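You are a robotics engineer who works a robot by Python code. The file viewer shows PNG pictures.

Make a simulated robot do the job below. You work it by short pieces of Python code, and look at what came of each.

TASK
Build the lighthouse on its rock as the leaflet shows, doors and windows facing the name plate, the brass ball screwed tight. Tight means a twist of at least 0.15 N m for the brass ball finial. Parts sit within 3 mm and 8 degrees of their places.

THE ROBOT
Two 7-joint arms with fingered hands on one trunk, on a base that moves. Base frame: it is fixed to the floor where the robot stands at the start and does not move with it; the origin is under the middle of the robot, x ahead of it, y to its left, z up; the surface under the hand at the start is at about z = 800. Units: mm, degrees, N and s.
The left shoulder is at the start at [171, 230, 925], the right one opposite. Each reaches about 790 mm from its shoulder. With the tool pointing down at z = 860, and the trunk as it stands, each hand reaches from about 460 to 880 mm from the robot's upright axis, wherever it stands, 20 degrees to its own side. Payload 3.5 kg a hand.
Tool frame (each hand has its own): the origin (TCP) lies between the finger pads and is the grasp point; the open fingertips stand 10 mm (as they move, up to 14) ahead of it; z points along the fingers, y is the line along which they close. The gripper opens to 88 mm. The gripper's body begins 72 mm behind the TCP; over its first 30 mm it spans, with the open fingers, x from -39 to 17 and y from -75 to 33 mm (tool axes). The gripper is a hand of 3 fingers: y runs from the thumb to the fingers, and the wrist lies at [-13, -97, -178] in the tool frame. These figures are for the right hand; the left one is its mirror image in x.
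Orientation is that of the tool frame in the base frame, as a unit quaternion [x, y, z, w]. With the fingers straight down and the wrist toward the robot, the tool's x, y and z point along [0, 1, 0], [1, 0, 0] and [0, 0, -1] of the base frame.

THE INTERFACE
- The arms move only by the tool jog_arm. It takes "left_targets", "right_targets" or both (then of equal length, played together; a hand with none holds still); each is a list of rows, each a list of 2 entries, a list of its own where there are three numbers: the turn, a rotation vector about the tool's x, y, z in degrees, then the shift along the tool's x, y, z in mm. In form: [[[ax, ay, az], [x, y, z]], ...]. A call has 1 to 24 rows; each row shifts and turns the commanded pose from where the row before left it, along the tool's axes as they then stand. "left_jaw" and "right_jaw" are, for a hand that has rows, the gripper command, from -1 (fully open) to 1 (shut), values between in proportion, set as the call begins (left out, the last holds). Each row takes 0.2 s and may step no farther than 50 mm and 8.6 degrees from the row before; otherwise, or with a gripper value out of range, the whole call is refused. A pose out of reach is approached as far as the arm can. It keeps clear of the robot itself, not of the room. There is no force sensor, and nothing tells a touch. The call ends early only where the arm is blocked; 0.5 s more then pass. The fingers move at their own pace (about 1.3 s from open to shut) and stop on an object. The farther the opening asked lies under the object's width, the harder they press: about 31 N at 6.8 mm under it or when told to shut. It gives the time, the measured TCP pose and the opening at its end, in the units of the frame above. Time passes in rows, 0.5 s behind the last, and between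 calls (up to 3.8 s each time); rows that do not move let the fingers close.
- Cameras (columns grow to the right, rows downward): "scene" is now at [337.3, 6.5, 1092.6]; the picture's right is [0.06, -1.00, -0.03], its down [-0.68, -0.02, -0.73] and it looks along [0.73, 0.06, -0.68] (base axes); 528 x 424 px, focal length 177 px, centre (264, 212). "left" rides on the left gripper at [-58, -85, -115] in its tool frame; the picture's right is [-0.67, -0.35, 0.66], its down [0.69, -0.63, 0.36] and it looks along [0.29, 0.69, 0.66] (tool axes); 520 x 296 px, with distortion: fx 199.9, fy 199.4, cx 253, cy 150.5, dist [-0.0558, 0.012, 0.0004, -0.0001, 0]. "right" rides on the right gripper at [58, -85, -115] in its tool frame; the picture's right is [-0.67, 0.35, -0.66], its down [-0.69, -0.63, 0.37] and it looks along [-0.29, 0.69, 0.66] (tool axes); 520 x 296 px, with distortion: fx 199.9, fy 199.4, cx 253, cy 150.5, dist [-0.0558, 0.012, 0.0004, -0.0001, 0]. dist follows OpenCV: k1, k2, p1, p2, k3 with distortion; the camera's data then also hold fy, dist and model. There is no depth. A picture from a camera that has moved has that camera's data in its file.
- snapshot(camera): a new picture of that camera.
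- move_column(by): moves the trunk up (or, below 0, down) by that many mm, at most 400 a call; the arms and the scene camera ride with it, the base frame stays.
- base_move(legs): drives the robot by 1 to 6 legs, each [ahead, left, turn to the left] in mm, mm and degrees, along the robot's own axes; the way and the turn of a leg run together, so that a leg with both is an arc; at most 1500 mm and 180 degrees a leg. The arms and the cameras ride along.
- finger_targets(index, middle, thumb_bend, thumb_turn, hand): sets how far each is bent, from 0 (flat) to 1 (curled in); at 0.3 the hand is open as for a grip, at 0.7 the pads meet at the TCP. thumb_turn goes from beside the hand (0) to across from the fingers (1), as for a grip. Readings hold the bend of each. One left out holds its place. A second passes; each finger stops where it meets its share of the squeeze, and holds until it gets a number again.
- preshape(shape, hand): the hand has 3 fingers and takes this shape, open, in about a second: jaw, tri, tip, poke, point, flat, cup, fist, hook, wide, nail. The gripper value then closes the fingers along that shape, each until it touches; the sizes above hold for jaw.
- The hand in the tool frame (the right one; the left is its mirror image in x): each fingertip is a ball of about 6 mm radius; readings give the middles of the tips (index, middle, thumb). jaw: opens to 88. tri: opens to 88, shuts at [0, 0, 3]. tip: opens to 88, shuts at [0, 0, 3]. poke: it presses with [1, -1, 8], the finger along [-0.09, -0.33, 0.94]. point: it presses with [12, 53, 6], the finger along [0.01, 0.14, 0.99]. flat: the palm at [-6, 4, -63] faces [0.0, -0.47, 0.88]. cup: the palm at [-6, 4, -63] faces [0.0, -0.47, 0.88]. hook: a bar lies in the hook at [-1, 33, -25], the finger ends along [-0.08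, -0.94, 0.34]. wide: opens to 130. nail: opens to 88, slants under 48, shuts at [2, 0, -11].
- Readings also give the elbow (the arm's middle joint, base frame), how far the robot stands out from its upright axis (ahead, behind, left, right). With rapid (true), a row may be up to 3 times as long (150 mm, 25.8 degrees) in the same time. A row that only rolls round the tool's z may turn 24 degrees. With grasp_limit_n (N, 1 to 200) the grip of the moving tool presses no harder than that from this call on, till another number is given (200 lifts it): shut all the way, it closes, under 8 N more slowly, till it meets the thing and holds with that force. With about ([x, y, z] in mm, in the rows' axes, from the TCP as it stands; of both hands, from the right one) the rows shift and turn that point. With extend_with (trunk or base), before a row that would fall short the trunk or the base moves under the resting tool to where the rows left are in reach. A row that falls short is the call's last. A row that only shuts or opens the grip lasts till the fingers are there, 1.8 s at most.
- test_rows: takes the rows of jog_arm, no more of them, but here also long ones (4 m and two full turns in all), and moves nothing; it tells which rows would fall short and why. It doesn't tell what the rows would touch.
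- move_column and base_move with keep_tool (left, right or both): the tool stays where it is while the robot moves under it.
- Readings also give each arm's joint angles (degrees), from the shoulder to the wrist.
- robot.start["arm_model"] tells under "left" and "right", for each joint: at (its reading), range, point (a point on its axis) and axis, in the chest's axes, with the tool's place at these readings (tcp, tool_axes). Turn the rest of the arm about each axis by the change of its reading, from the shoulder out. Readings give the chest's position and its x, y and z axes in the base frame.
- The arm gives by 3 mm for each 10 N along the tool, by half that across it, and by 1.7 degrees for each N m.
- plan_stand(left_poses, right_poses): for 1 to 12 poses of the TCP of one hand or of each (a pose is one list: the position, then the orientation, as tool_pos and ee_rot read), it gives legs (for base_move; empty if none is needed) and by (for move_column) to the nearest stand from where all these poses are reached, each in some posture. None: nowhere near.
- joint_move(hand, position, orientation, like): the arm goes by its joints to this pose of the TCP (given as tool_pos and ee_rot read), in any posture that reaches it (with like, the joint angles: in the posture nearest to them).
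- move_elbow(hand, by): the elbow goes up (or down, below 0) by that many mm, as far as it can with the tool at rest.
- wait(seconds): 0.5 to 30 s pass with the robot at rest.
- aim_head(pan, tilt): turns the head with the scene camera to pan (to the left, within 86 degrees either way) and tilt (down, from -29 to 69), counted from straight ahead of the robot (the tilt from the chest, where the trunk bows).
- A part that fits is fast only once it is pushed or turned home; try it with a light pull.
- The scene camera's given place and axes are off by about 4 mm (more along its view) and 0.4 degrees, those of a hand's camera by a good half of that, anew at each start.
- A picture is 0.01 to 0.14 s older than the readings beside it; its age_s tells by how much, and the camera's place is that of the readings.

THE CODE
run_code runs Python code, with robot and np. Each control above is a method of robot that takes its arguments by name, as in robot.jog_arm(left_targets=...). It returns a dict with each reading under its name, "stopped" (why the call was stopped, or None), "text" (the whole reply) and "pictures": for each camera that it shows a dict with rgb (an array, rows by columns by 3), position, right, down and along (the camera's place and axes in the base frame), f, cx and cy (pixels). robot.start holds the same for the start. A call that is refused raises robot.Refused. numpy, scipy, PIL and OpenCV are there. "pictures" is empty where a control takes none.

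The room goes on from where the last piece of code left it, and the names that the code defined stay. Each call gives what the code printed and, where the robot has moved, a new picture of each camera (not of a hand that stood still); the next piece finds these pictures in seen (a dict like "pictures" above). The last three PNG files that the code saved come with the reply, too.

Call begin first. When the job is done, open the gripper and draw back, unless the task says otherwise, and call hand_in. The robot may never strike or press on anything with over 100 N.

Request:
begin()

```text
The code runs in /workdir/runs/start0.
time: 0.0
left_tool_pos: [473.2, 280.3, 1088.3]
left_ee_rot: [0.706, 0.708, -0.001, 0.001]
left_gripper_width: 87.6
left_shape: jaw
left_bend: [0.3, 0.3, 0.3, 0.97]
left_fingertips: [[-4.8, 49.4, 1.8], [9.4, 50.6, 3.7], [-0.9, -49.9, 1.0]]
left_joint angles: [147.4, 91.9, -54.9, 105.0, 162.2, -148.2, 109.7]
left_elbow: [287.2, 473.5, 1060.8]
right_tool_pos: [467.1, -164.8, 1048.6]
right_ee_rot: [0.707, 0.707, -0.001, -0.001]
right_gripper_width: 87.4
right_shape: jaw
right_bend: [0.3, 0.3, 0.3, 0.97]
right_fingertips: [[4.7, 48.8, 2.1], [-9.3, 50.4, 3.2], [-0.1, -49.6, 0.2]]
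right_joint angles: [155.3, 80.2, -66.4, 115.4, -124.2, 132.7, -157.5]
right_elbow: [321.4, -429.8, 1096.3]
trunk travel left (down, up): [-25.0, 430.0]
robot x, y, heading: [-0.8, 3.2, -0.1]
stands out: [538.0, 249.0, 545.0, 496.0]
chest position: [113.4, 0.4, 914.9]
chest axes: [[0.8841, -0.0002, -0.4672], [0.0, 1.0, -0.0003], [0.4672, 0.0003, 0.8841]]
head pan, tilt: [3.7, 14.9]
at 0 s; pictures: scene, right, left
```

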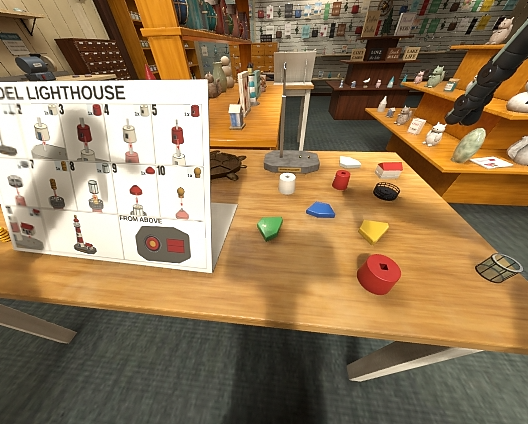

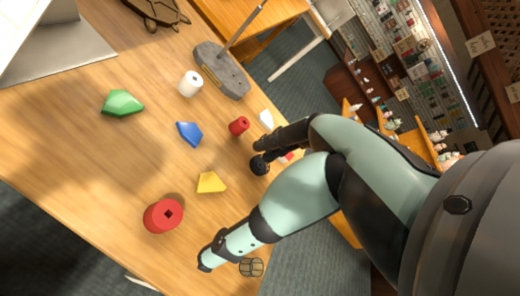

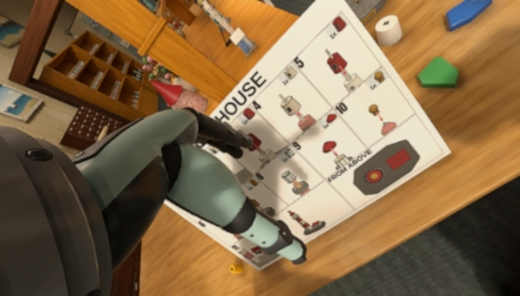

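```python
import numpy as np, cv2, json
from PIL import Image
for k,v in robot.start.items():
    if k!='pictures' and k!='text': print(k, v)
for k,p in robot.start['pictures'].items():
    print(k,{a:b for a,b in p.items() if a!='rgb'})
def up(p,name,s=3,box=None):
    im=p['rgb'] if isinstance(p,dict) else p
    im=np.asarray(im)
    if box: im=im[box[1]:box[3],box[0]:box[2]]
    Image.fromarray(cv2.resize(im,None,fx=s,fy=s,interpolation=cv2.INTER_CUBIC)).save(name)
up(robot.start['pictures']['scene'],'a.png',3)
```

```text
stopped None
time 0.0
left_tool_pos [473.2, 280.3, 1088.3]
left_ee_rot [0.706, 0.708, -0.001, 0.001]
left_gripper_width 87.6
left_shape jaw
left_bend [0.3, 0.3, 0.3, 0.97]
left_fingertips [[-4.8, 49.4, 1.8], [9.4, 50.6, 3.7], [-0.9, -49.9, 1.0]]
left_joint angles [147.4, 91.9, -54.9, 105.0, 162.2, -148.2, 109.7]
left_elbow [287.2, 473.5, 1060.8]
right_tool_pos [467.1, -164.8, 1048.6]
right_ee_rot [0.707, 0.707, -0.001, -0.001]
right_gripper_width 87.4
right_shape jaw
right_bend [0.3, 0.3, 0.3, 0.97]
right_fingertips [[4.7, 48.8, 2.1], [-9.3, 50.4, 3.2], [-0.1, -49.6, 0.2]]
right_joint angles [155.3, 80.2, -66.4, 115.4, -124.2, 132.7, -157.5]
right_elbow [321.4, -429.8, 1096.3]
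trunk travel left (down, up) [-25.0, 430.0]
robot x, y, heading [-0.8, 3.2, -0.1]
stands out [538.0, 249.0, 545.0, 496.0]
chest position [113.4, 0.4, 914.9]
chest axes [[0.8841, -0.0002, -0.4672], [0.0, 1.0, -0.0003], [0.4672, 0.0003, 0.8841]]
head pan, tilt [3.7, 14.9]
arm_model {'left': {'at': [147.41, 91.92, -54.88, 105.03, 162.24, -148.22, 109.71], 'range': [[-66.0, 170.0], [-23.0, 147.0], [-147.0, 147.0], [2.0, 144.0], [-164.0, 164.0], [-164.0, 164.0], [-172.0, 172.0]], 'point': [[35.2, 172.7, -0.3], [45.7, 229.2, 34.8], [58.3, 306.6, 79.8], [85.8, 472.7, 209.8], [80.3, 428.9, 295.0], [61.3, 293.0, 432.7], [111.2, 293.1, 409.5]], 'axis': [[0.0016, -0.9552, -0.2958], [-0.845, -0.1595, 0.5104], [-0.1393, -0.8559, -0.498], [0.9882, -0.1525, -0.0142], [0.0977, 0.6991, -0.7083], [-0.7972, 0.291, -0.5289], [-0.907, -0.0004, 0.4212]], 'slides': [False, False, False, False, False, False, False], 'tcp': [230.5, 280.4, 321.4], 'tool_axes': [[-0.0008, 1.0, -0.0008], [0.8822, 0.0011, 0.4709], [0.4708, -0.0003, -0.8822]]}, 'right': {'at': [155.26, 80.19, -66.36, 115.45, -124.24, 132.73, -157.51], 'range': [[-66.0, 170.0], [-23.0, 147.0], [-147.0, 147.0], [2.0, 144.0], [-164.0, 164.0], [-164.0, 164.0], [-172.0, 172.0]], 'point': [[35.2, -173.3, -0.4], [43.4, -229.5, 35.9], [60.3, -295.4, 95.3], [98.9, -430.0, 255.5], [94.0, -357.1, 317.7], [73.7, -179.3, 393.6], [123.6, -179.2, 370.5]], 'axis': [[-0.0013, -0.9554, 0.2952], [0.9102, -0.1234, -0.3955], [0.1869, -0.7296, 0.6578], [-0.982, -0.1566, 0.1053], [-0.104, 0.9146, 0.3907], [0.3137, 0.8006, -0.5105], [0.9067, 0.0006, -0.4217]], 'slides': [False, False, False, False, False, False, False], 'tcp': [242.9, -166.5, 282.3], 'tool_axes': [[-0.0002, 1.0, 0.0009], [0.8825, -0.0003, 0.4704], [0.4704, 0.0009, -0.8825]]}}
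scene {'position': array([ 337.3,    6.5, 1092.6]), 'right': array([ 0.0575, -0.9979, -0.03  ]), 'down': array([-0.6785, -0.017 , -0.7344]), 'along': array([ 0.7323,  0.0626, -0.6781]), 'f': 176.9, 'cx': 264.0, 'cy': 212.0, 'age_s': 0.049}
right {'position': array([ 382.9, -107.3, 1161.6]), 'right': array([ 0.3484, -0.6694,  0.6561]), 'down': array([-0.6296, -0.6857, -0.3653]), 'along': array([ 0.6945, -0.2858, -0.6603]), 'f': 199.9, 'cx': 253.0, 'cy': 150.5, 'fy': 199.4, 'dist': array([-0.0558,  0.012 ,  0.0004, -0.0001,  0.    ]), 'model': 'radial', 'age_s': 0.05}
left {'position': array([ 389.2,  223.3, 1202.9]), 'right': array([-0.3494, -0.6702, -0.6547]), 'down': array([-0.6303,  0.6852, -0.3651]), 'along': array([ 0.6933,  0.2851, -0.6619]), 'f': 199.9, 'cx': 253.0, 'cy': 150.5, 'fy': 199.4, 'dist': array([-0.0558,  0.012 ,  0.0004, -0.0001,  0.    ]), 'model': 'radial', 'age_s': 0.026}
at 0 s; pictures: a.png
```

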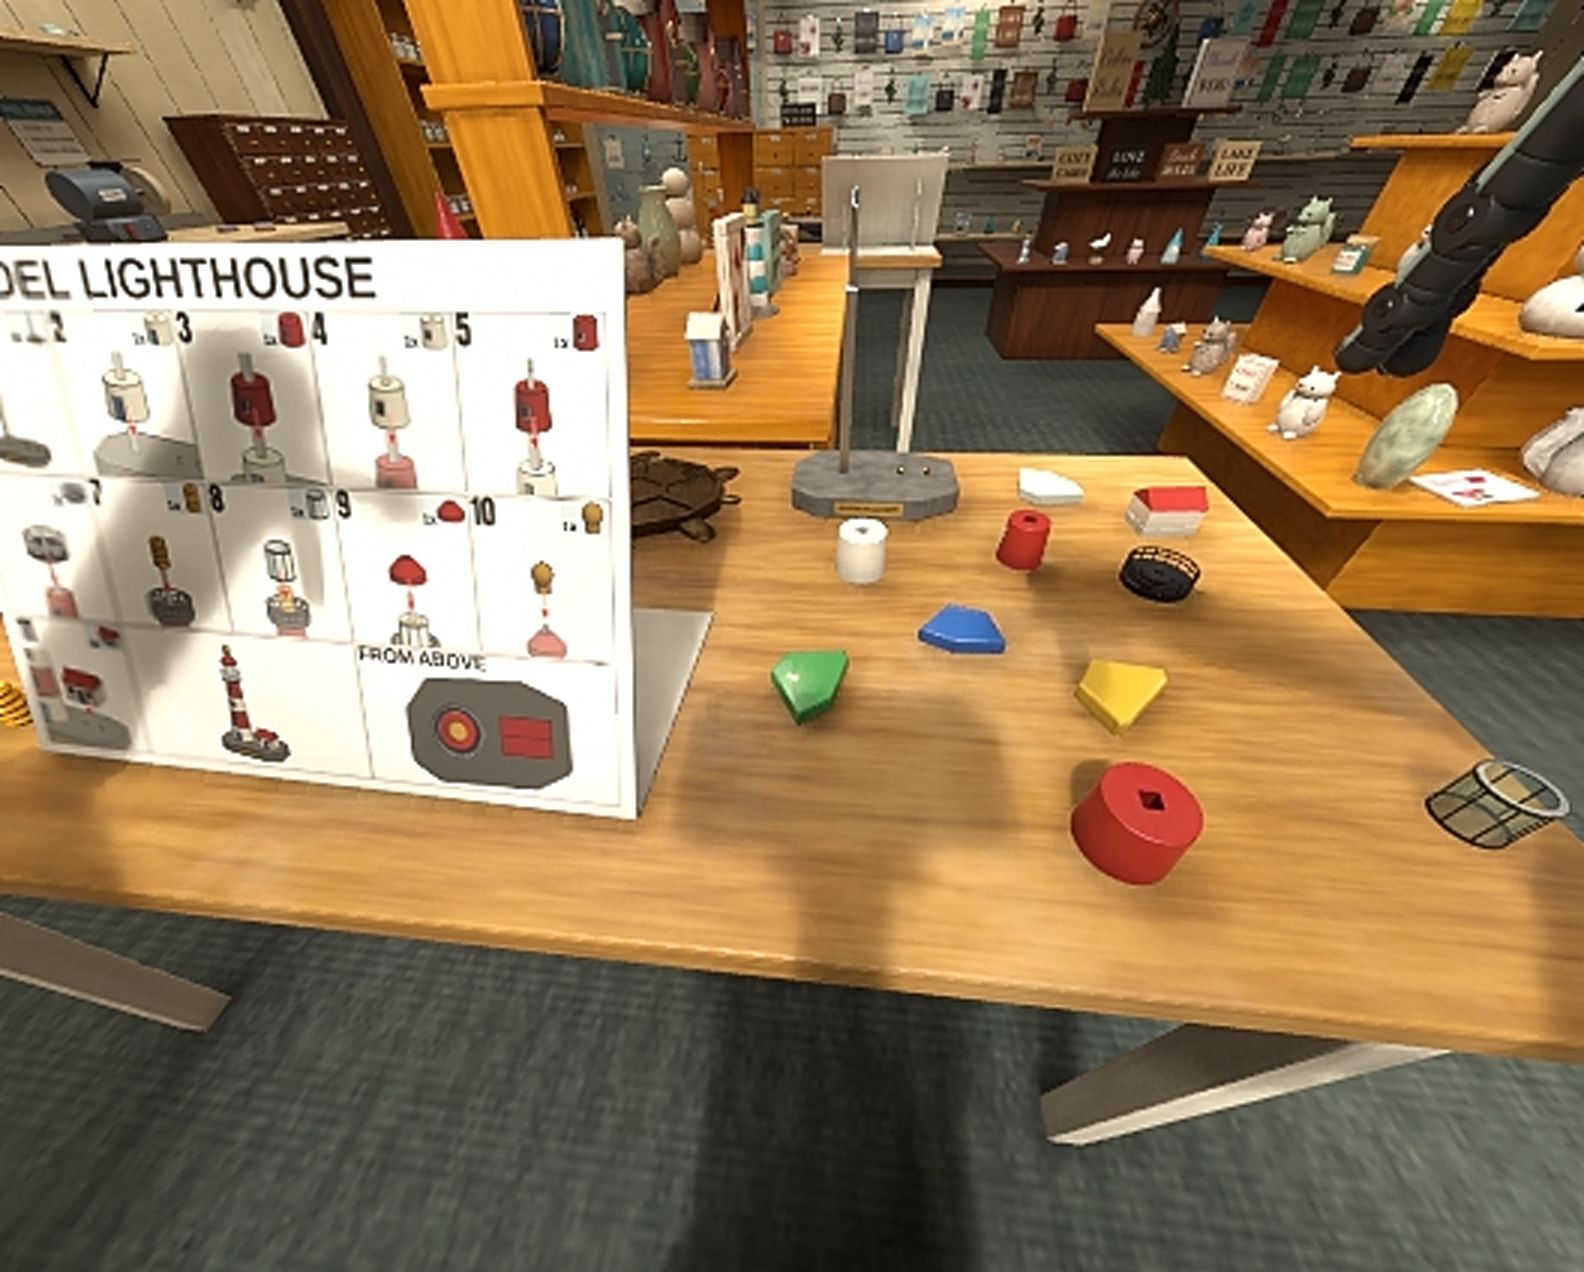

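```python
r=robot.aim_head(pan=35,tilt=15); print(r['text'][:1500])
pL=robot.snapshot(camera='scene')['pictures']['scene']; up(pL,'a.png',3)
robot.aim_head(pan=-35,tilt=15)
pR=robot.snapshot(camera='scene')['pictures']['scene']; up(pR,'b.png',3)
```

```text
time: 1.4
left_tool_pos: [473.0, 280.2, 1088.5]
left_ee_rot: [0.706, 0.708, -0.001, 0.0]
left_gripper_width: 87.6
left_shape: jaw
left_bend: [0.3, 0.3, 0.3, 0.97]
left_fingertips: [[-4.8, 49.4, 1.8], [9.4, 50.6, 3.7], [-0.9, -49.9, 1.0]]
left_joint angles: [147.5, 91.9, -55.0, 105.0, 162.4, -148.3, 109.8]
left_elbow: [287.2, 473.5, 1060.8]
right_tool_pos: [467.2, -164.5, 1048.1]
right_ee_rot: [0.707, 0.707, -0.001, -0.001]
right_gripper_width: 87.4
right_shape: jaw
right_bend: [0.3, 0.3, 0.3, 0.97]
right_fingertips: [[4.7, 48.8, 2.1], [-9.3, 50.4, 3.2], [-0.1, -49.6, 0.2]]
right_joint angles: [155.2, 80.1, -66.4, 115.5, -124.2, 132.7, -157.4]
right_elbow: [321.9, -425.3, 1095.2]
trunk travel left (down, up): [-25.0, 430.0]
robot x, y, heading: [-0.8, 3.2, -0.1]
stands out: [537.0, 249.0, 545.0, 496.0]
chest position: [113.4, 0.4, 914.9]
chest axes: [[0.8841, -0.0002, -0.4672], [0.0, 1.0, -0.0004], [0.4672, 0.0003, 0.8841]]
head pan, tilt: [35.0, 14.9]
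at 3 s; pictures: scene, a.png, b.png
```

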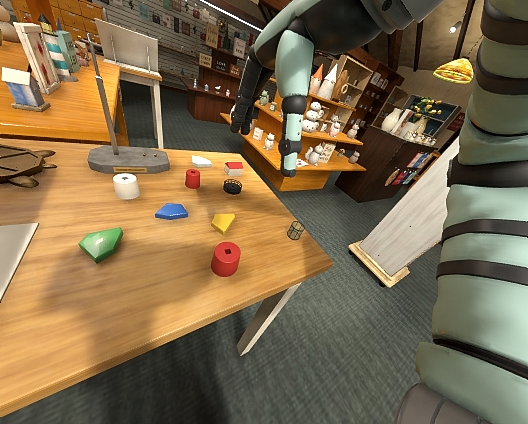

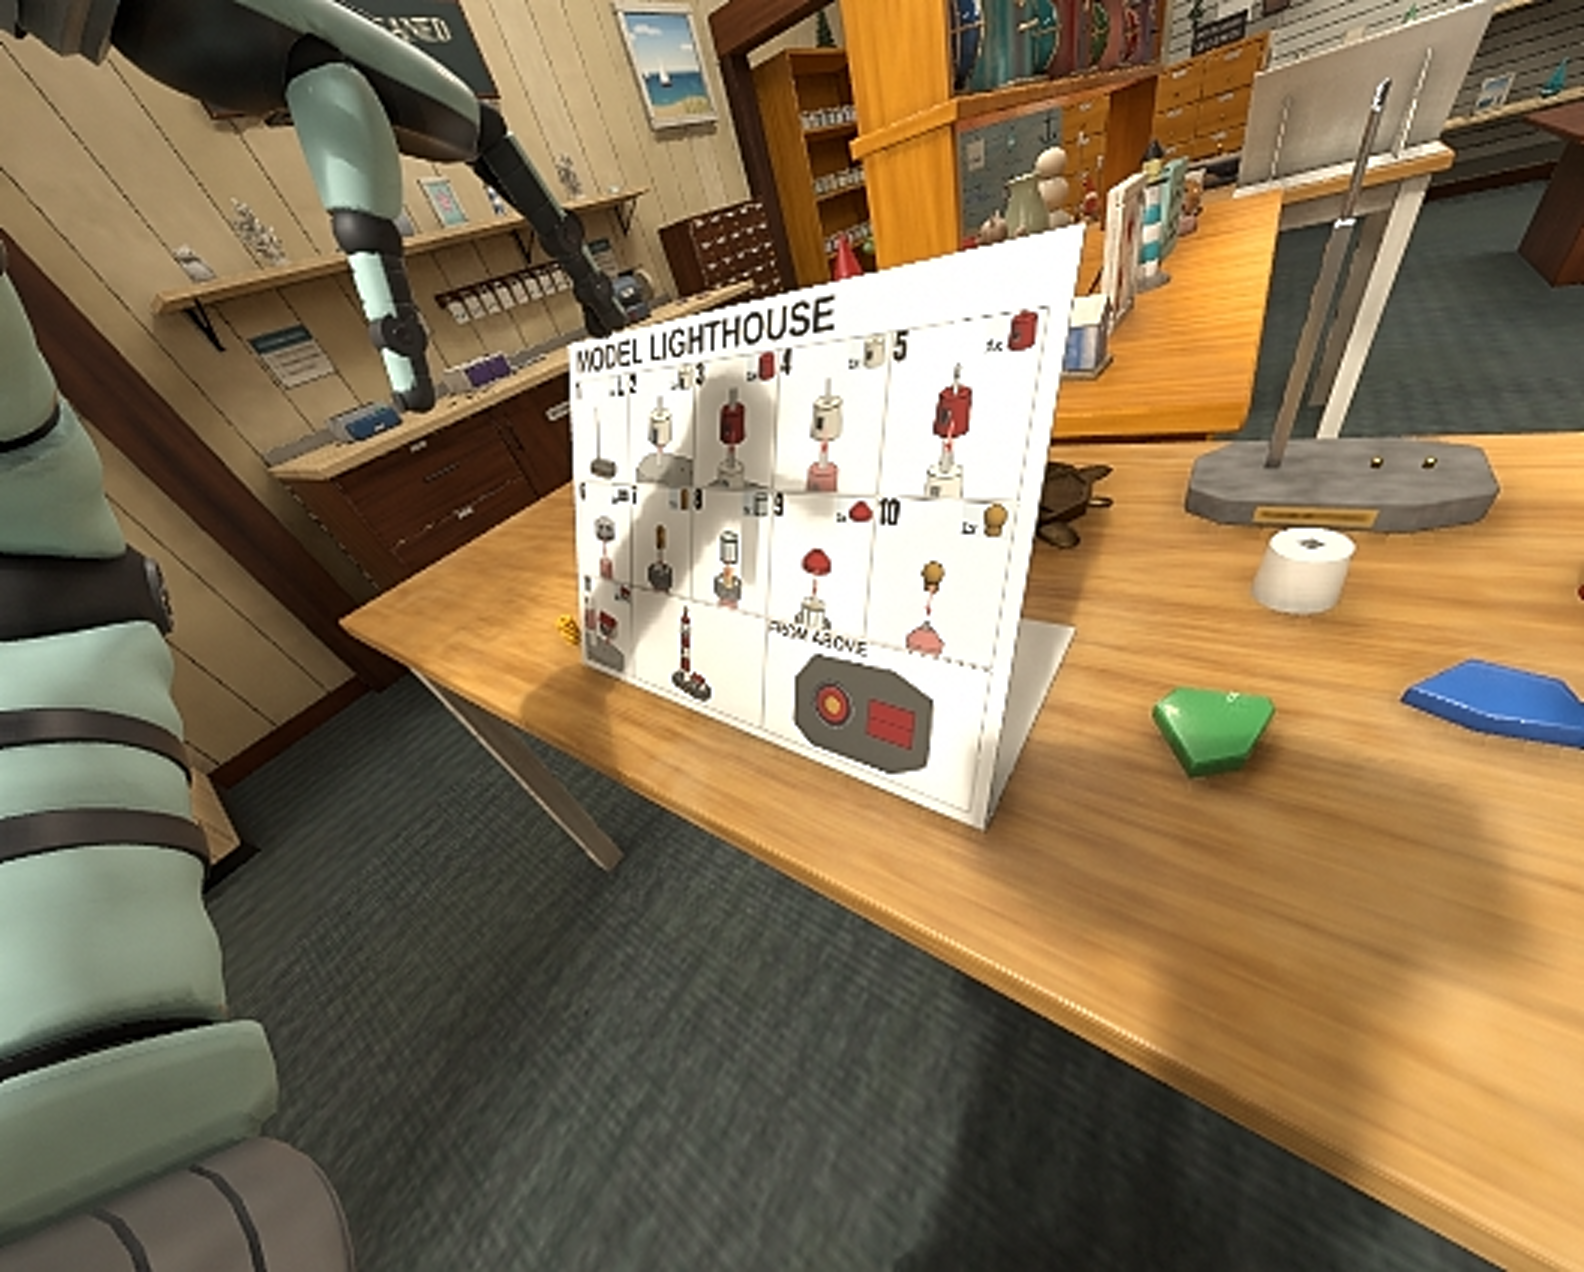

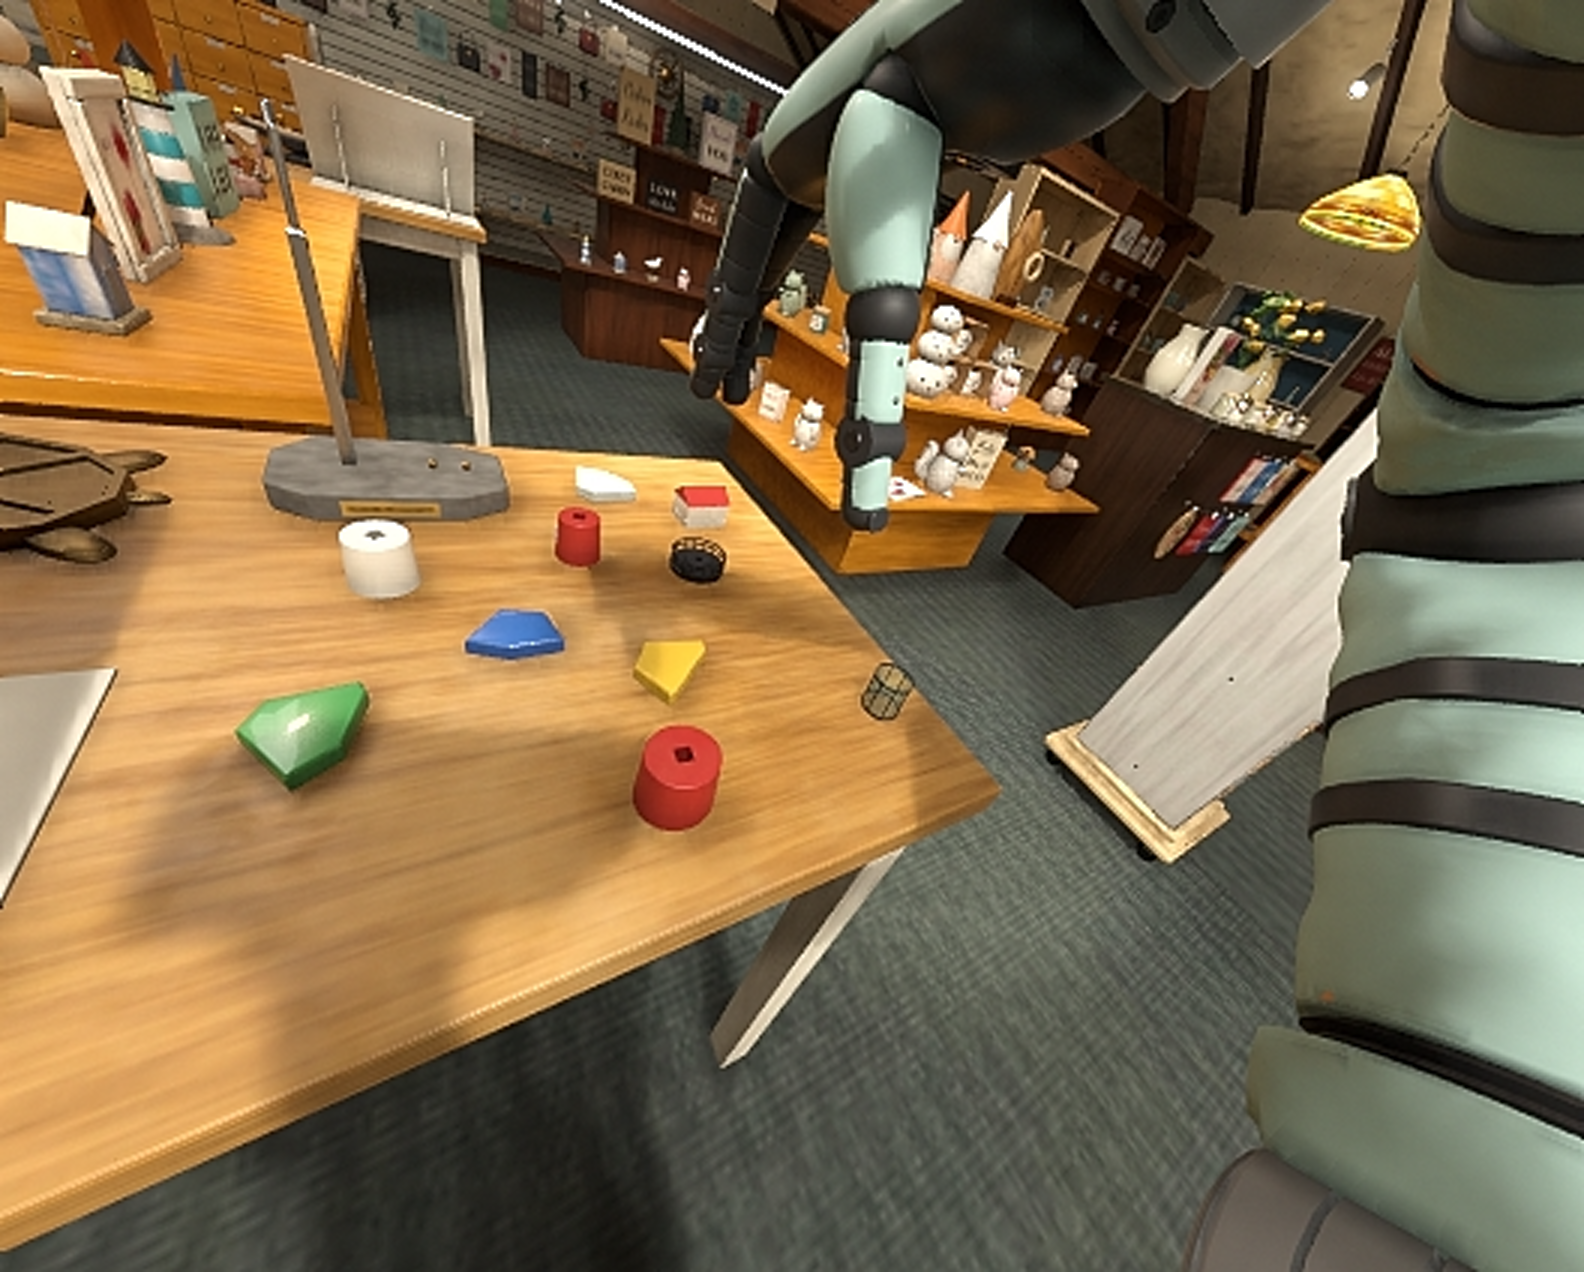

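```python
from scipy.spatial.transform import Rotation as Rot
np.set_printoptions(precision=1,suppress=True,linewidth=160)
def ray(p,u,v):
    if 'dist' in p:
        K=np.array([[p['f'],0,p['cx']],[0,p['fy'],p['cy']],[0,0,1.]])
        x,y=cv2.undistortPointsIter(np.array([[[u,v]]],float),K,np.array(p['dist']),None,None,(3,50,1e-9)).ravel() if hasattr(cv2,'undistortPointsIter') else cv2.undistortPoints(np.array([[[u,v]]],float),K,np.array(p['dist'])).ravel()
    else:
        x=(u-p['cx'])/p['f']; y=(v-p['cy'])/p['f']
    d=x*np.array(p['right'])+y*np.array(p['down'])+np.array(p['along'])
    return np.array(p['position'],float),d/np.linalg.norm(d)
def onz(p,u,v,z=800):
    o,d=ray(p,u,v); return o+d*(z-o[2])/d[2]
def proj(p,P):
    P=np.atleast_2d(np.array(P,float))-np.array(p['position'])
    X=P@np.array(p['right']);Y=P@np.array(p['down']);Z=P@np.array(p['along'])
    x=X/Z;y=Y/Z
    if 'dist' in p:
        k1,k2,p1,p2,k3=p['dist']; r2=x*x+y*y; c=1+k1*r2+k2*r2*r2+k3*r2**3
        x,y=x*c+2*p1*x*y+p2*(r2+2*x*x), y*c+p1*(r2+2*y*y)+2*p2*x*y
        return np.stack([p['cx']+p['f']*x,p['cy']+p['fy']*y],1)
    return np.stack([p['cx']+p['f']*x,p['cy']+p['f']*y],1)
def tri(obs):
    A=np.zeros((3,3));b=np.zeros(3)
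    for p,u,v in obs:
        o,d=ray(p,u,v);M=np.eye(3)-np.outer(d,d);A+=M;b+=M@o
    X=np.linalg.solve(A,b)
    res=[np.linalg.norm(np.cross(X-ray(p,u,v)[0],ray(p,u,v)[1])) for p,u,v in obs]
    return X,np.array(res)
s0=robot.start['pictures']['scene']; r0=robot.start['pictures']['right']; l0=robot.start['pictures']['left']
for n,(u,v) in dict(red_big=(378,278),white=(287,190),red_small=(340,186),gallery=(386,195),house=(388,174),glaz=(492,274),rock_front=(290,173),leaf_R=(212,272),leaf_L=(14,250),leafback=(237,204),edge1=(0,297),edge2=(527,350),far1=(396,153),far2=(212,149),yellow=(2,238)).items():
    print(n,onz(s0,u,v))
print('rod top',tri([(s0,285,62),(pL,1385/3,80/3),(pR,266/3,100/3)]))
print('rod base',tri([(s0,281.5,157),(r0,220,54)]))
print('red top',tri([(s0,384,266.5),(r0,168,214)]))
print('leaf top',tri([(s0,207.5,79.5),(pL,1083/3,225/3)]), tri([(s0,212,272),(l0,452,153)]))
```

```text
red_big [ 492.8 -170.3  800. ]
white [745.6 -25.7 800. ]
red_small [ 767.2 -176.   800. ]
gallery [ 727.2 -284.1  800. ]
house [ 833.7 -335.8  800. ]
glaz [ 508.1 -362.8  800. ]
rock_front [837.7 -38.6 800. ]
leaf_R [491.9 118.1 800. ]
leaf_L [523.6 548.3 800. ]
leafback [681.9 105.1 800. ]
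edge1 [432.4 464.5 800. ]
edge2 [ 402.5 -317.4  800. ]
far1 [ 980.6 -427.9  800. ]
far2 [1024.1  266.3  800. ]
yellow [553.3 613.3 800. ]
rod top (array([ 932.5,  -13.8, 1065.5]), array([1.6, 0.9, 0.8]))
rod base (array([949.2, -11.3, 804.1]), array([3.7, 3.7]))
red top (array([ 494.8, -174. ,  826.1]), array([4.8, 4.8]))
leaf top (array([ 653.1,  108.4, 1061.8]), array([0.2, 0.2])) (array([479.3, 109.1, 823.6]), array([0.1, 0.1]))
at 3 s; pictures: none, as the robot has not moved
```

```python
robot.aim_head(pan=10,tilt=25)
r=robot.move_column(by=300); print(r['text'])
s1=robot.snapshot(camera='scene')['pictures']['scene']; up(s1,'a.png',3)
print({a:b for a,b in s1.items() if a!='rgb'})
```

```text
time: 8.9
left_tool_pos: [474.1, 282.3, 1387.5]
left_ee_rot: [0.707, 0.707, -0.001, 0.001]
left_gripper_width: 87.6
left_shape: jaw
left_bend: [0.3, 0.3, 0.3, 0.97]
left_fingertips: [[-4.8, 49.4, 1.8], [9.4, 50.6, 3.7], [-0.9, -49.9, 1.0]]
left_joint angles: [112.6, 79.9, -64.5, 92.8, 131.0, -113.7, 77.5]
left_elbow: [194.2, 455.2, 1410.0]
right_tool_pos: [466.9, -165.4, 1346.0]
right_ee_rot: [0.708, 0.706, -0.001, 0.0]
right_gripper_width: 87.5
right_shape: jaw
right_bend: [0.3, 0.3, 0.3, 0.97]
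right_fingertips: [[4.7, 48.8, 2.1], [-9.3, 50.4, 3.2], [-0.1, -49.6, 0.2]]
right_joint angles: [122.2, 70.0, -78.6, 102.3, -118.1, 103.3, -152.2]
right_elbow: [220.2, -415.1, 1441.7]
trunk travel left (down, up): [-325.0, 130.0]
robot x, y, heading: [-0.8, 3.2, -0.1]
stands out: [539.0, 230.0, 521.0, 477.0]
chest position: [-11.7, -0.3, 1247.2]
chest axes: [[0.9987, 0.0, -0.0504], [0.0, 1.0, -0.0005], [0.0504, 0.0005, 0.9987]]
head pan, tilt: [10.0, 25.1]
{'position': array([ 111.8,   16.9, 1486. ]), 'right': array([ 0.2, -1. , -0. ]), 'down': array([-0.5, -0.1, -0.9]), 'along': array([ 0.9,  0.2, -0.5]), 'f': 176.9, 'cx': 264.0, 'cy': 212.0, 'age_s': 0.04}
at 9 s; pictures: scene, right, left, a.png
```

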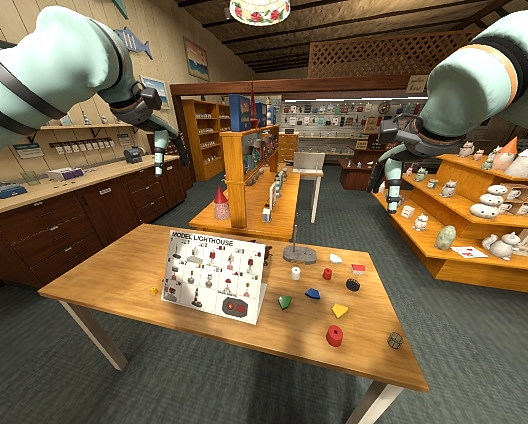

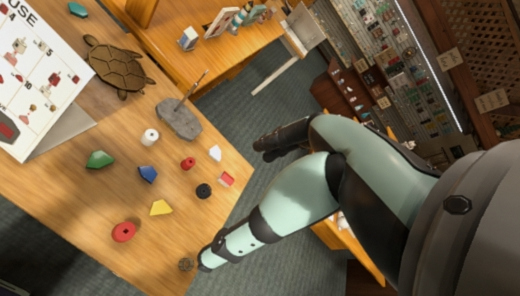

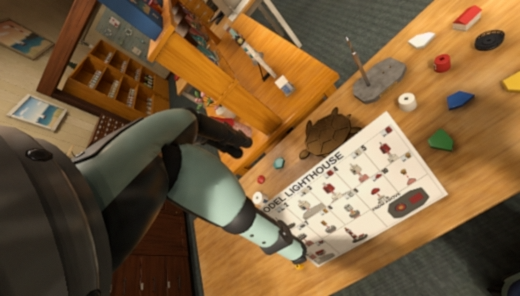

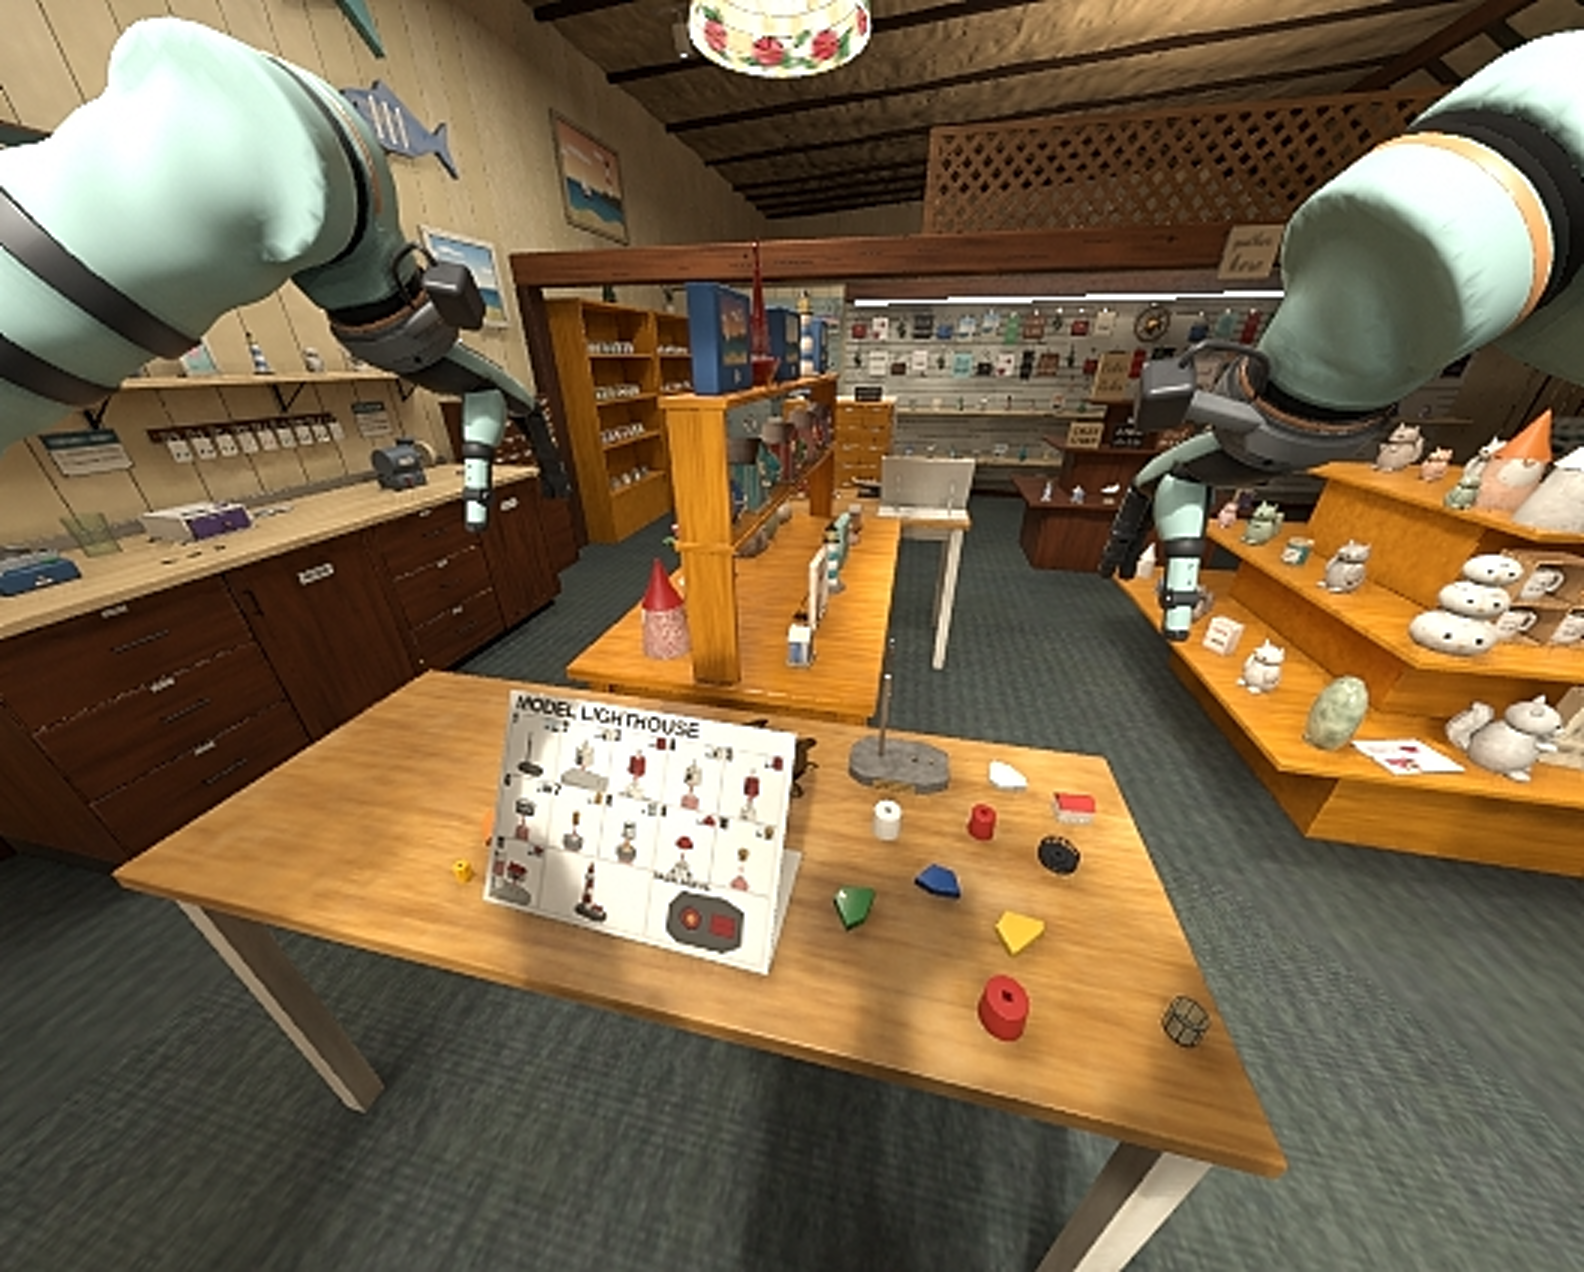

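```python
r1=seen['right']; l1=seen['left']
up(l1,'a.png',3); up(r1,'b.png',3)
print('leaf corner',tri([(s0,212.3,272.3),(l0,452,153),(s1,768/3,973/3),(pL,985/3,829/3)]))
print('leaf top R',tri([(s0,207.5,79.5),(pL,1083/3,225/3),(s1,795/3,735/3),(l1,386,112)]))
print('leaf top L',tri([(pL,569/3,343/3),(s1,510/3,691/3)]))
print('leaf back',tri([(s0,237.3,204),(s1,801/3,855/3),(r0,117,55),(pR,116/3,670/3)]))
print('table corner',tri([(pR,1000/3,790/3),(s1,1286/3,1162/3)]))
print('table far corner',tri([(pR,720/3,463/3),(s1,1104/3,758/3),(s0,396,153)]))
print('rod top',tri([(s0,285,62),(s1,892/3,639/3),(l1,347,38)]))
```

```text
leaf corner (array([477.7, 111.9, 823.3]), array([3.6, 3. , 4.8, 3. ]))
leaf top R (array([ 632.8,  102.1, 1065.9]), array([2. , 3.5, 6.5, 9.8]))
leaf top L (array([ 664.1,  524.1, 1067.3]), array([2.2, 2.2]))
leaf back (array([686.5, 104.7, 791.3]), array([4. , 6.7, 4.6, 5.4]))
table corner (array([ 405.6, -408.7,  796. ]), array([1.1, 1.1]))
table far corner (array([ 987.2, -430.8,  799.4]), array([2.8, 4. , 2.4]))
rod top (array([ 889.4,  -13.3, 1073.2]), array([5.9, 6.1, 8.9]))
at 9 s; pictures: a.png, b.png
```

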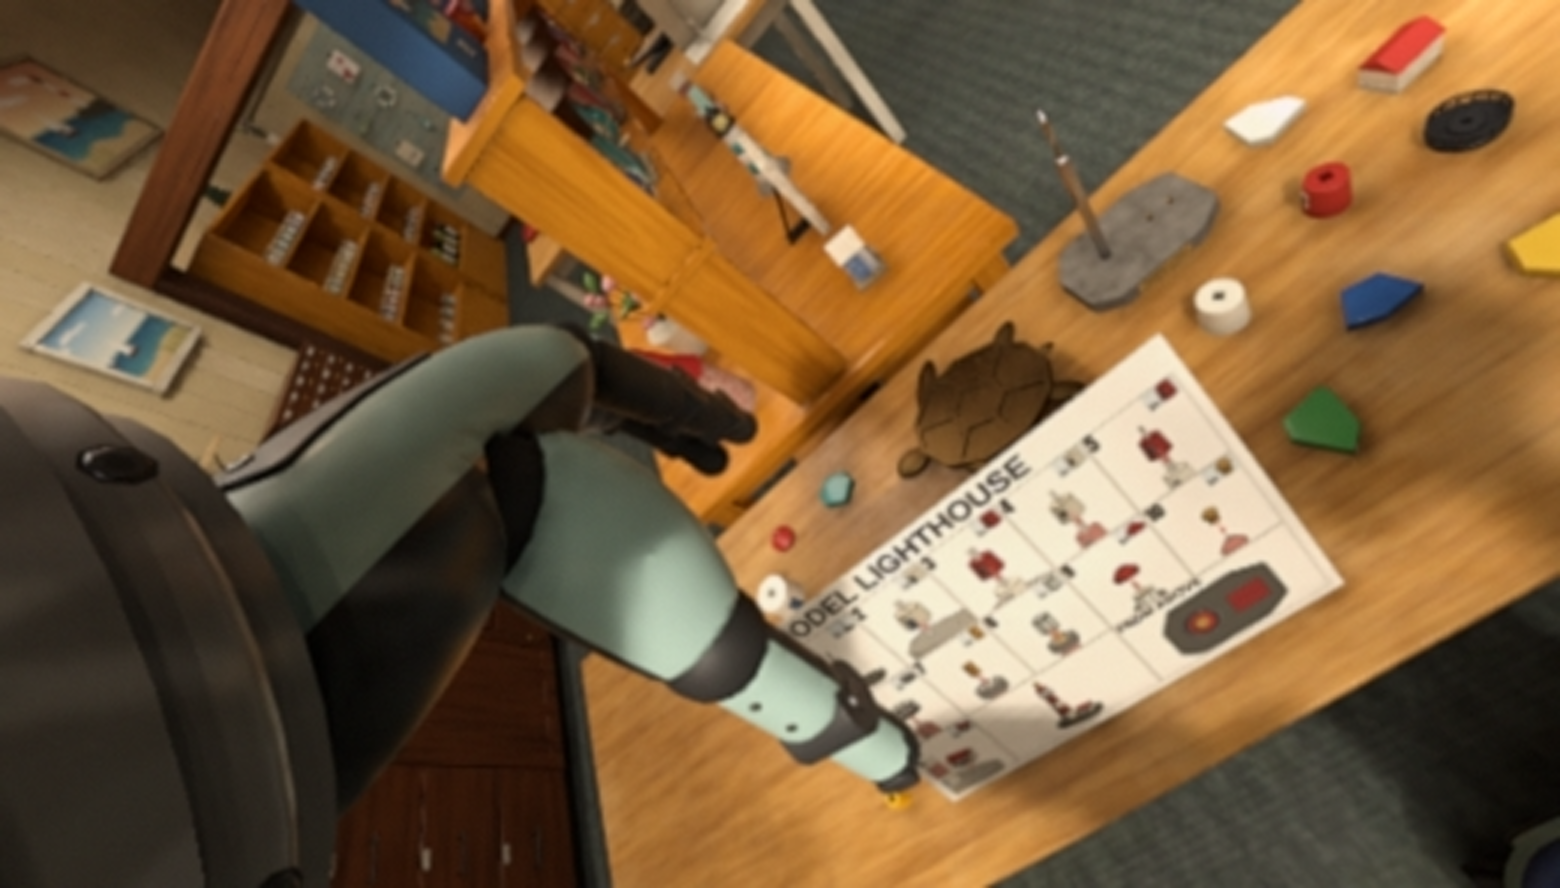

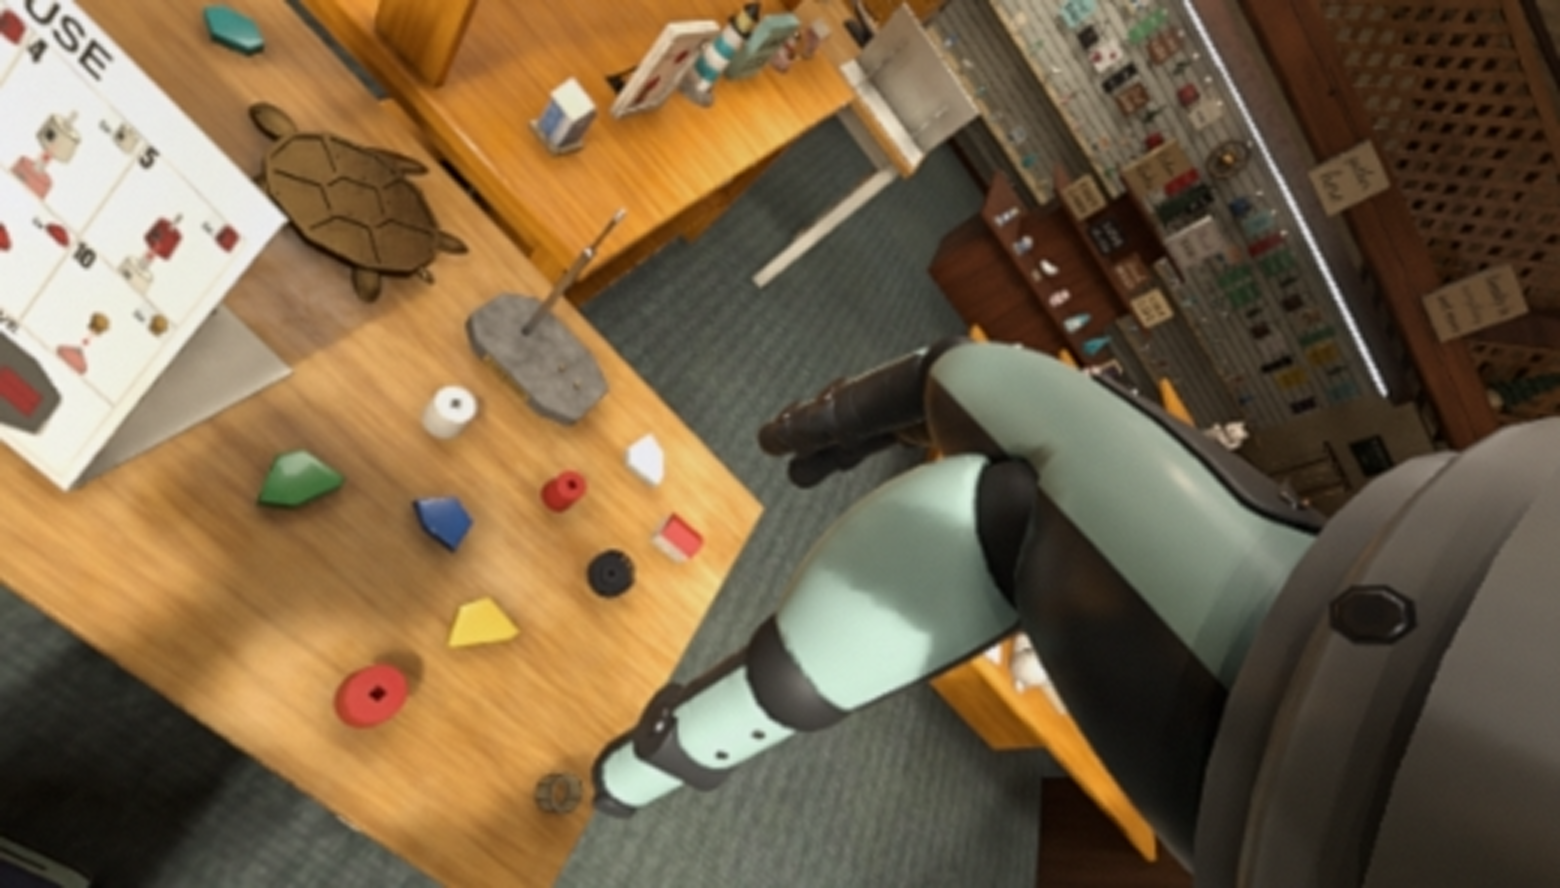

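```python
robot.aim_head(pan=70,tilt=50)
p=robot.snapshot(camera='scene')['pictures']['scene']; up(p,'a.png',2)
robot.aim_head(pan=-70,tilt=50)
p=robot.snapshot(camera='scene')['pictures']['scene']; up(p,'b.png',2)
robot.aim_head(pan=0,tilt=65)
print(onz(l1,778/3,595/3,830),onz(l1,783/3,538/3,810),onz(l1,897/3,800/3,810))
```

```text
[856.  596.6 830. ] [943.  556.7 810. ] [551.1 580.5 810. ]
at 15 s; pictures: scene, a.png, b.png
```

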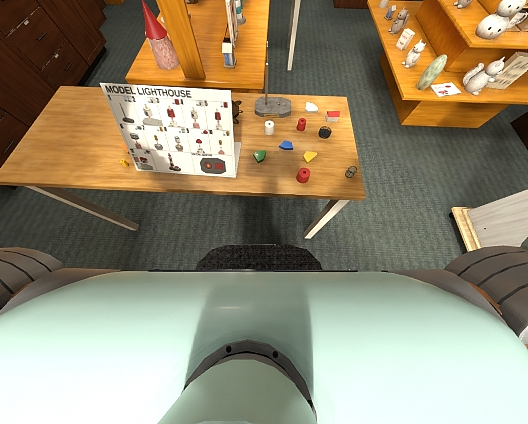

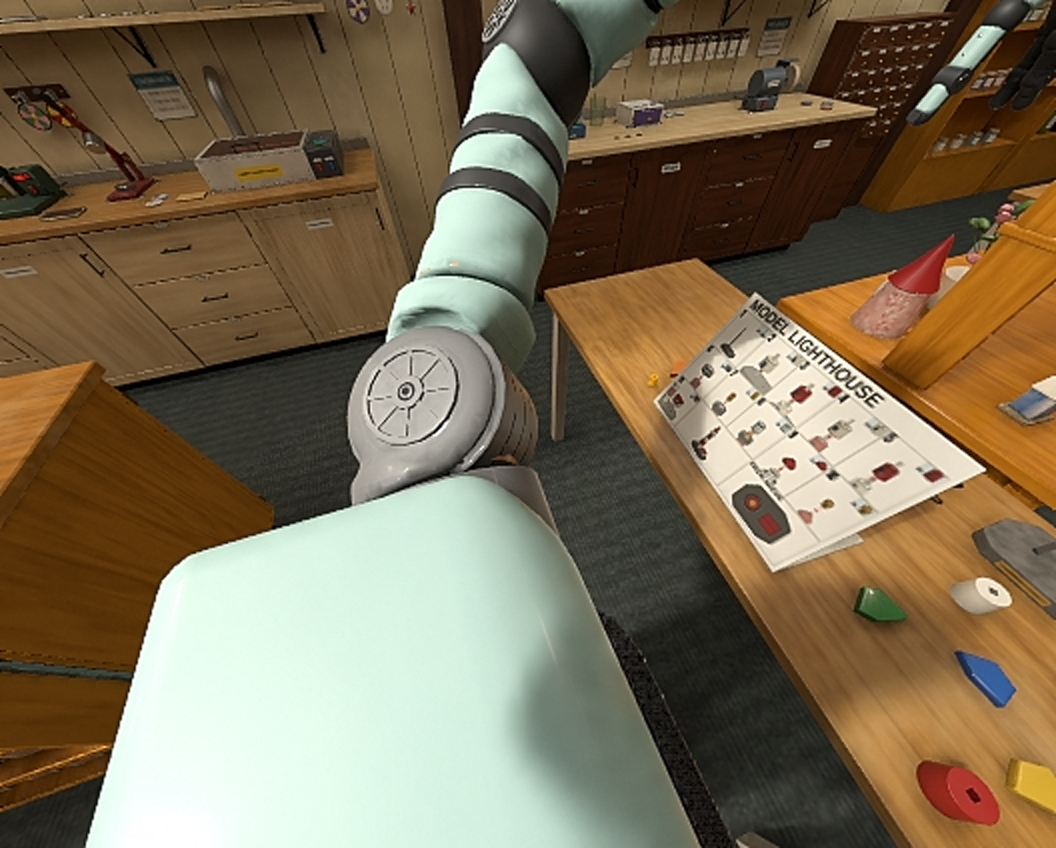

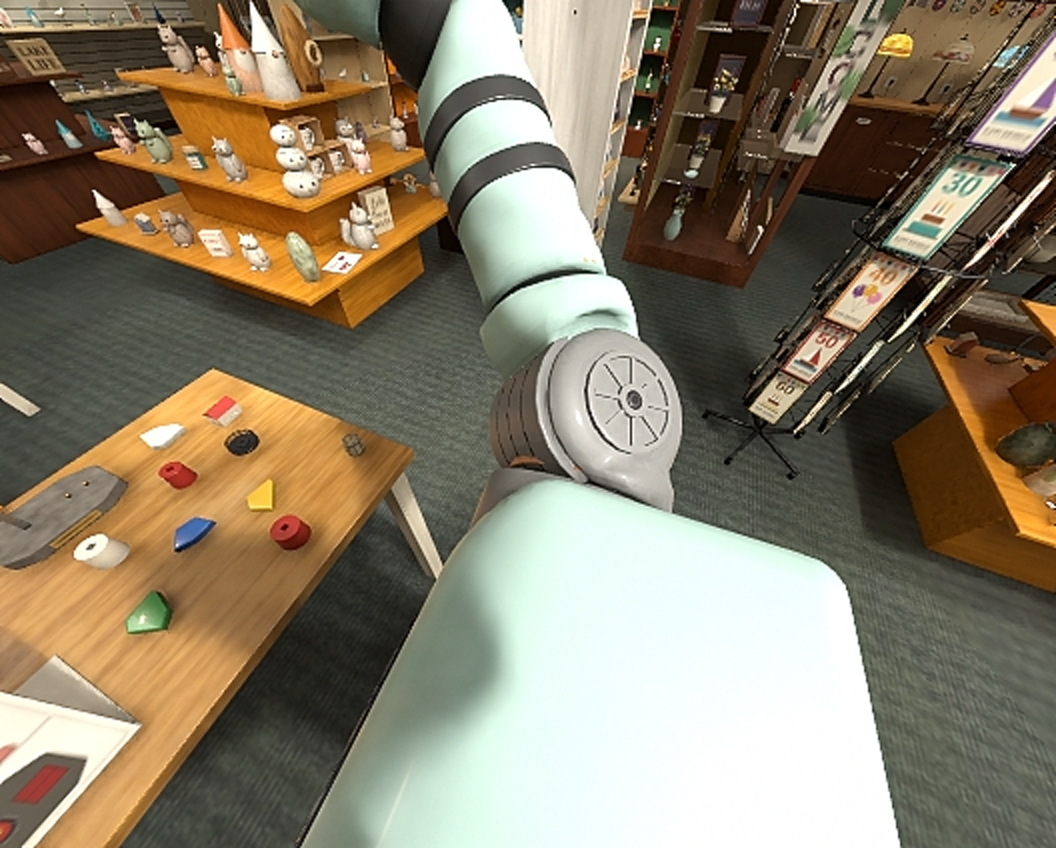

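```python
robot.aim_head(pan=70,tilt=50)
p=robot.snapshot(camera='scene')['pictures']['scene']
print(onz(p,273/2,517/2,0),onz(p,95/2,362/2,800),onz(p,95/2,362/2,900),onz(p,557/2,438/2,0),onz(p,545/2,292/2,800), onz(p,100/2,750/2,0))
r=robot.aim_head(pan=0,tilt=45)
p=robot.snapshot(camera='scene')['pictures']['scene']
print(proj(p,[[300,0,0],[400,0,0]]))
```

```text
[-871.  1129.5    0. ] [-935.3 1301.3  800. ] [-785.  1112.9  900. ] [ 488.3 1059.4    0. ] [ 445.9 1097.7  800. ] [-1324.5   468.5     0. ]
[[264.1 332.5]
 [264.1 315.9]]
at 19 s; pictures: scene
```

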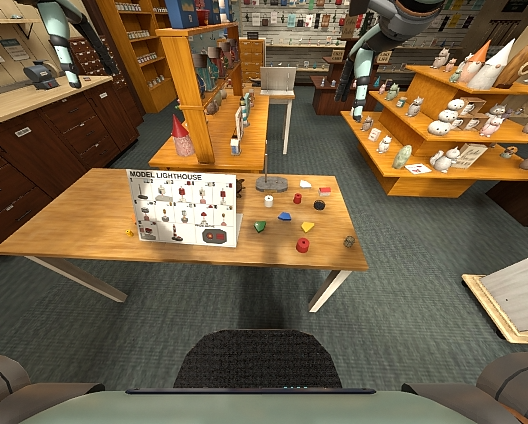

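```python
def st(r):
    print('t',r['time'],'stopped',r['stopped'])
    for h in ('left','right'):
        print(h,r[h+'_tool_pos'],r[h+'_ee_rot'],'w',r[h+'_gripper_width'],'J',r[h+'_joint angles'],'elb',r[h+'_elbow'])
    print('base',r['robot x, y, heading'],'trunk',r['trunk travel left (down, up)'],'chest',r['chest position'])
R=robot.base_move(legs=[[0,700,0]]); st(R)
robot.aim_head(pan=0,tilt=40)
s2=robot.snapshot(camera='scene')['pictures']['scene']; up(s2,'a.png',5,(130,130,400,300))
```

```text
t 22.4 stopped None
left [479.9, 980.9, 1388.2] [0.71, 0.704, -0.001, 0.002] w 87.6 J [112.9, 79.7, -64.6, 92.8, 131.1, -113.9, 77.9] elb [201.2, 1153.5, 1414.1]
right [468.5, 534.5, 1349.7] [0.712, 0.702, -0.001, 0.001] w 87.5 J [122.3, 70.3, -78.5, 102.3, -118.0, 103.4, -152.5] elb [217.9, 287.5, 1443.2]
base [1.4, 699.3, -0.5] trunk [-323.0, 132.0] chest [-9.6, 707.0, 1247.5]
at 23 s; pictures: scene, right, left, a.png
```

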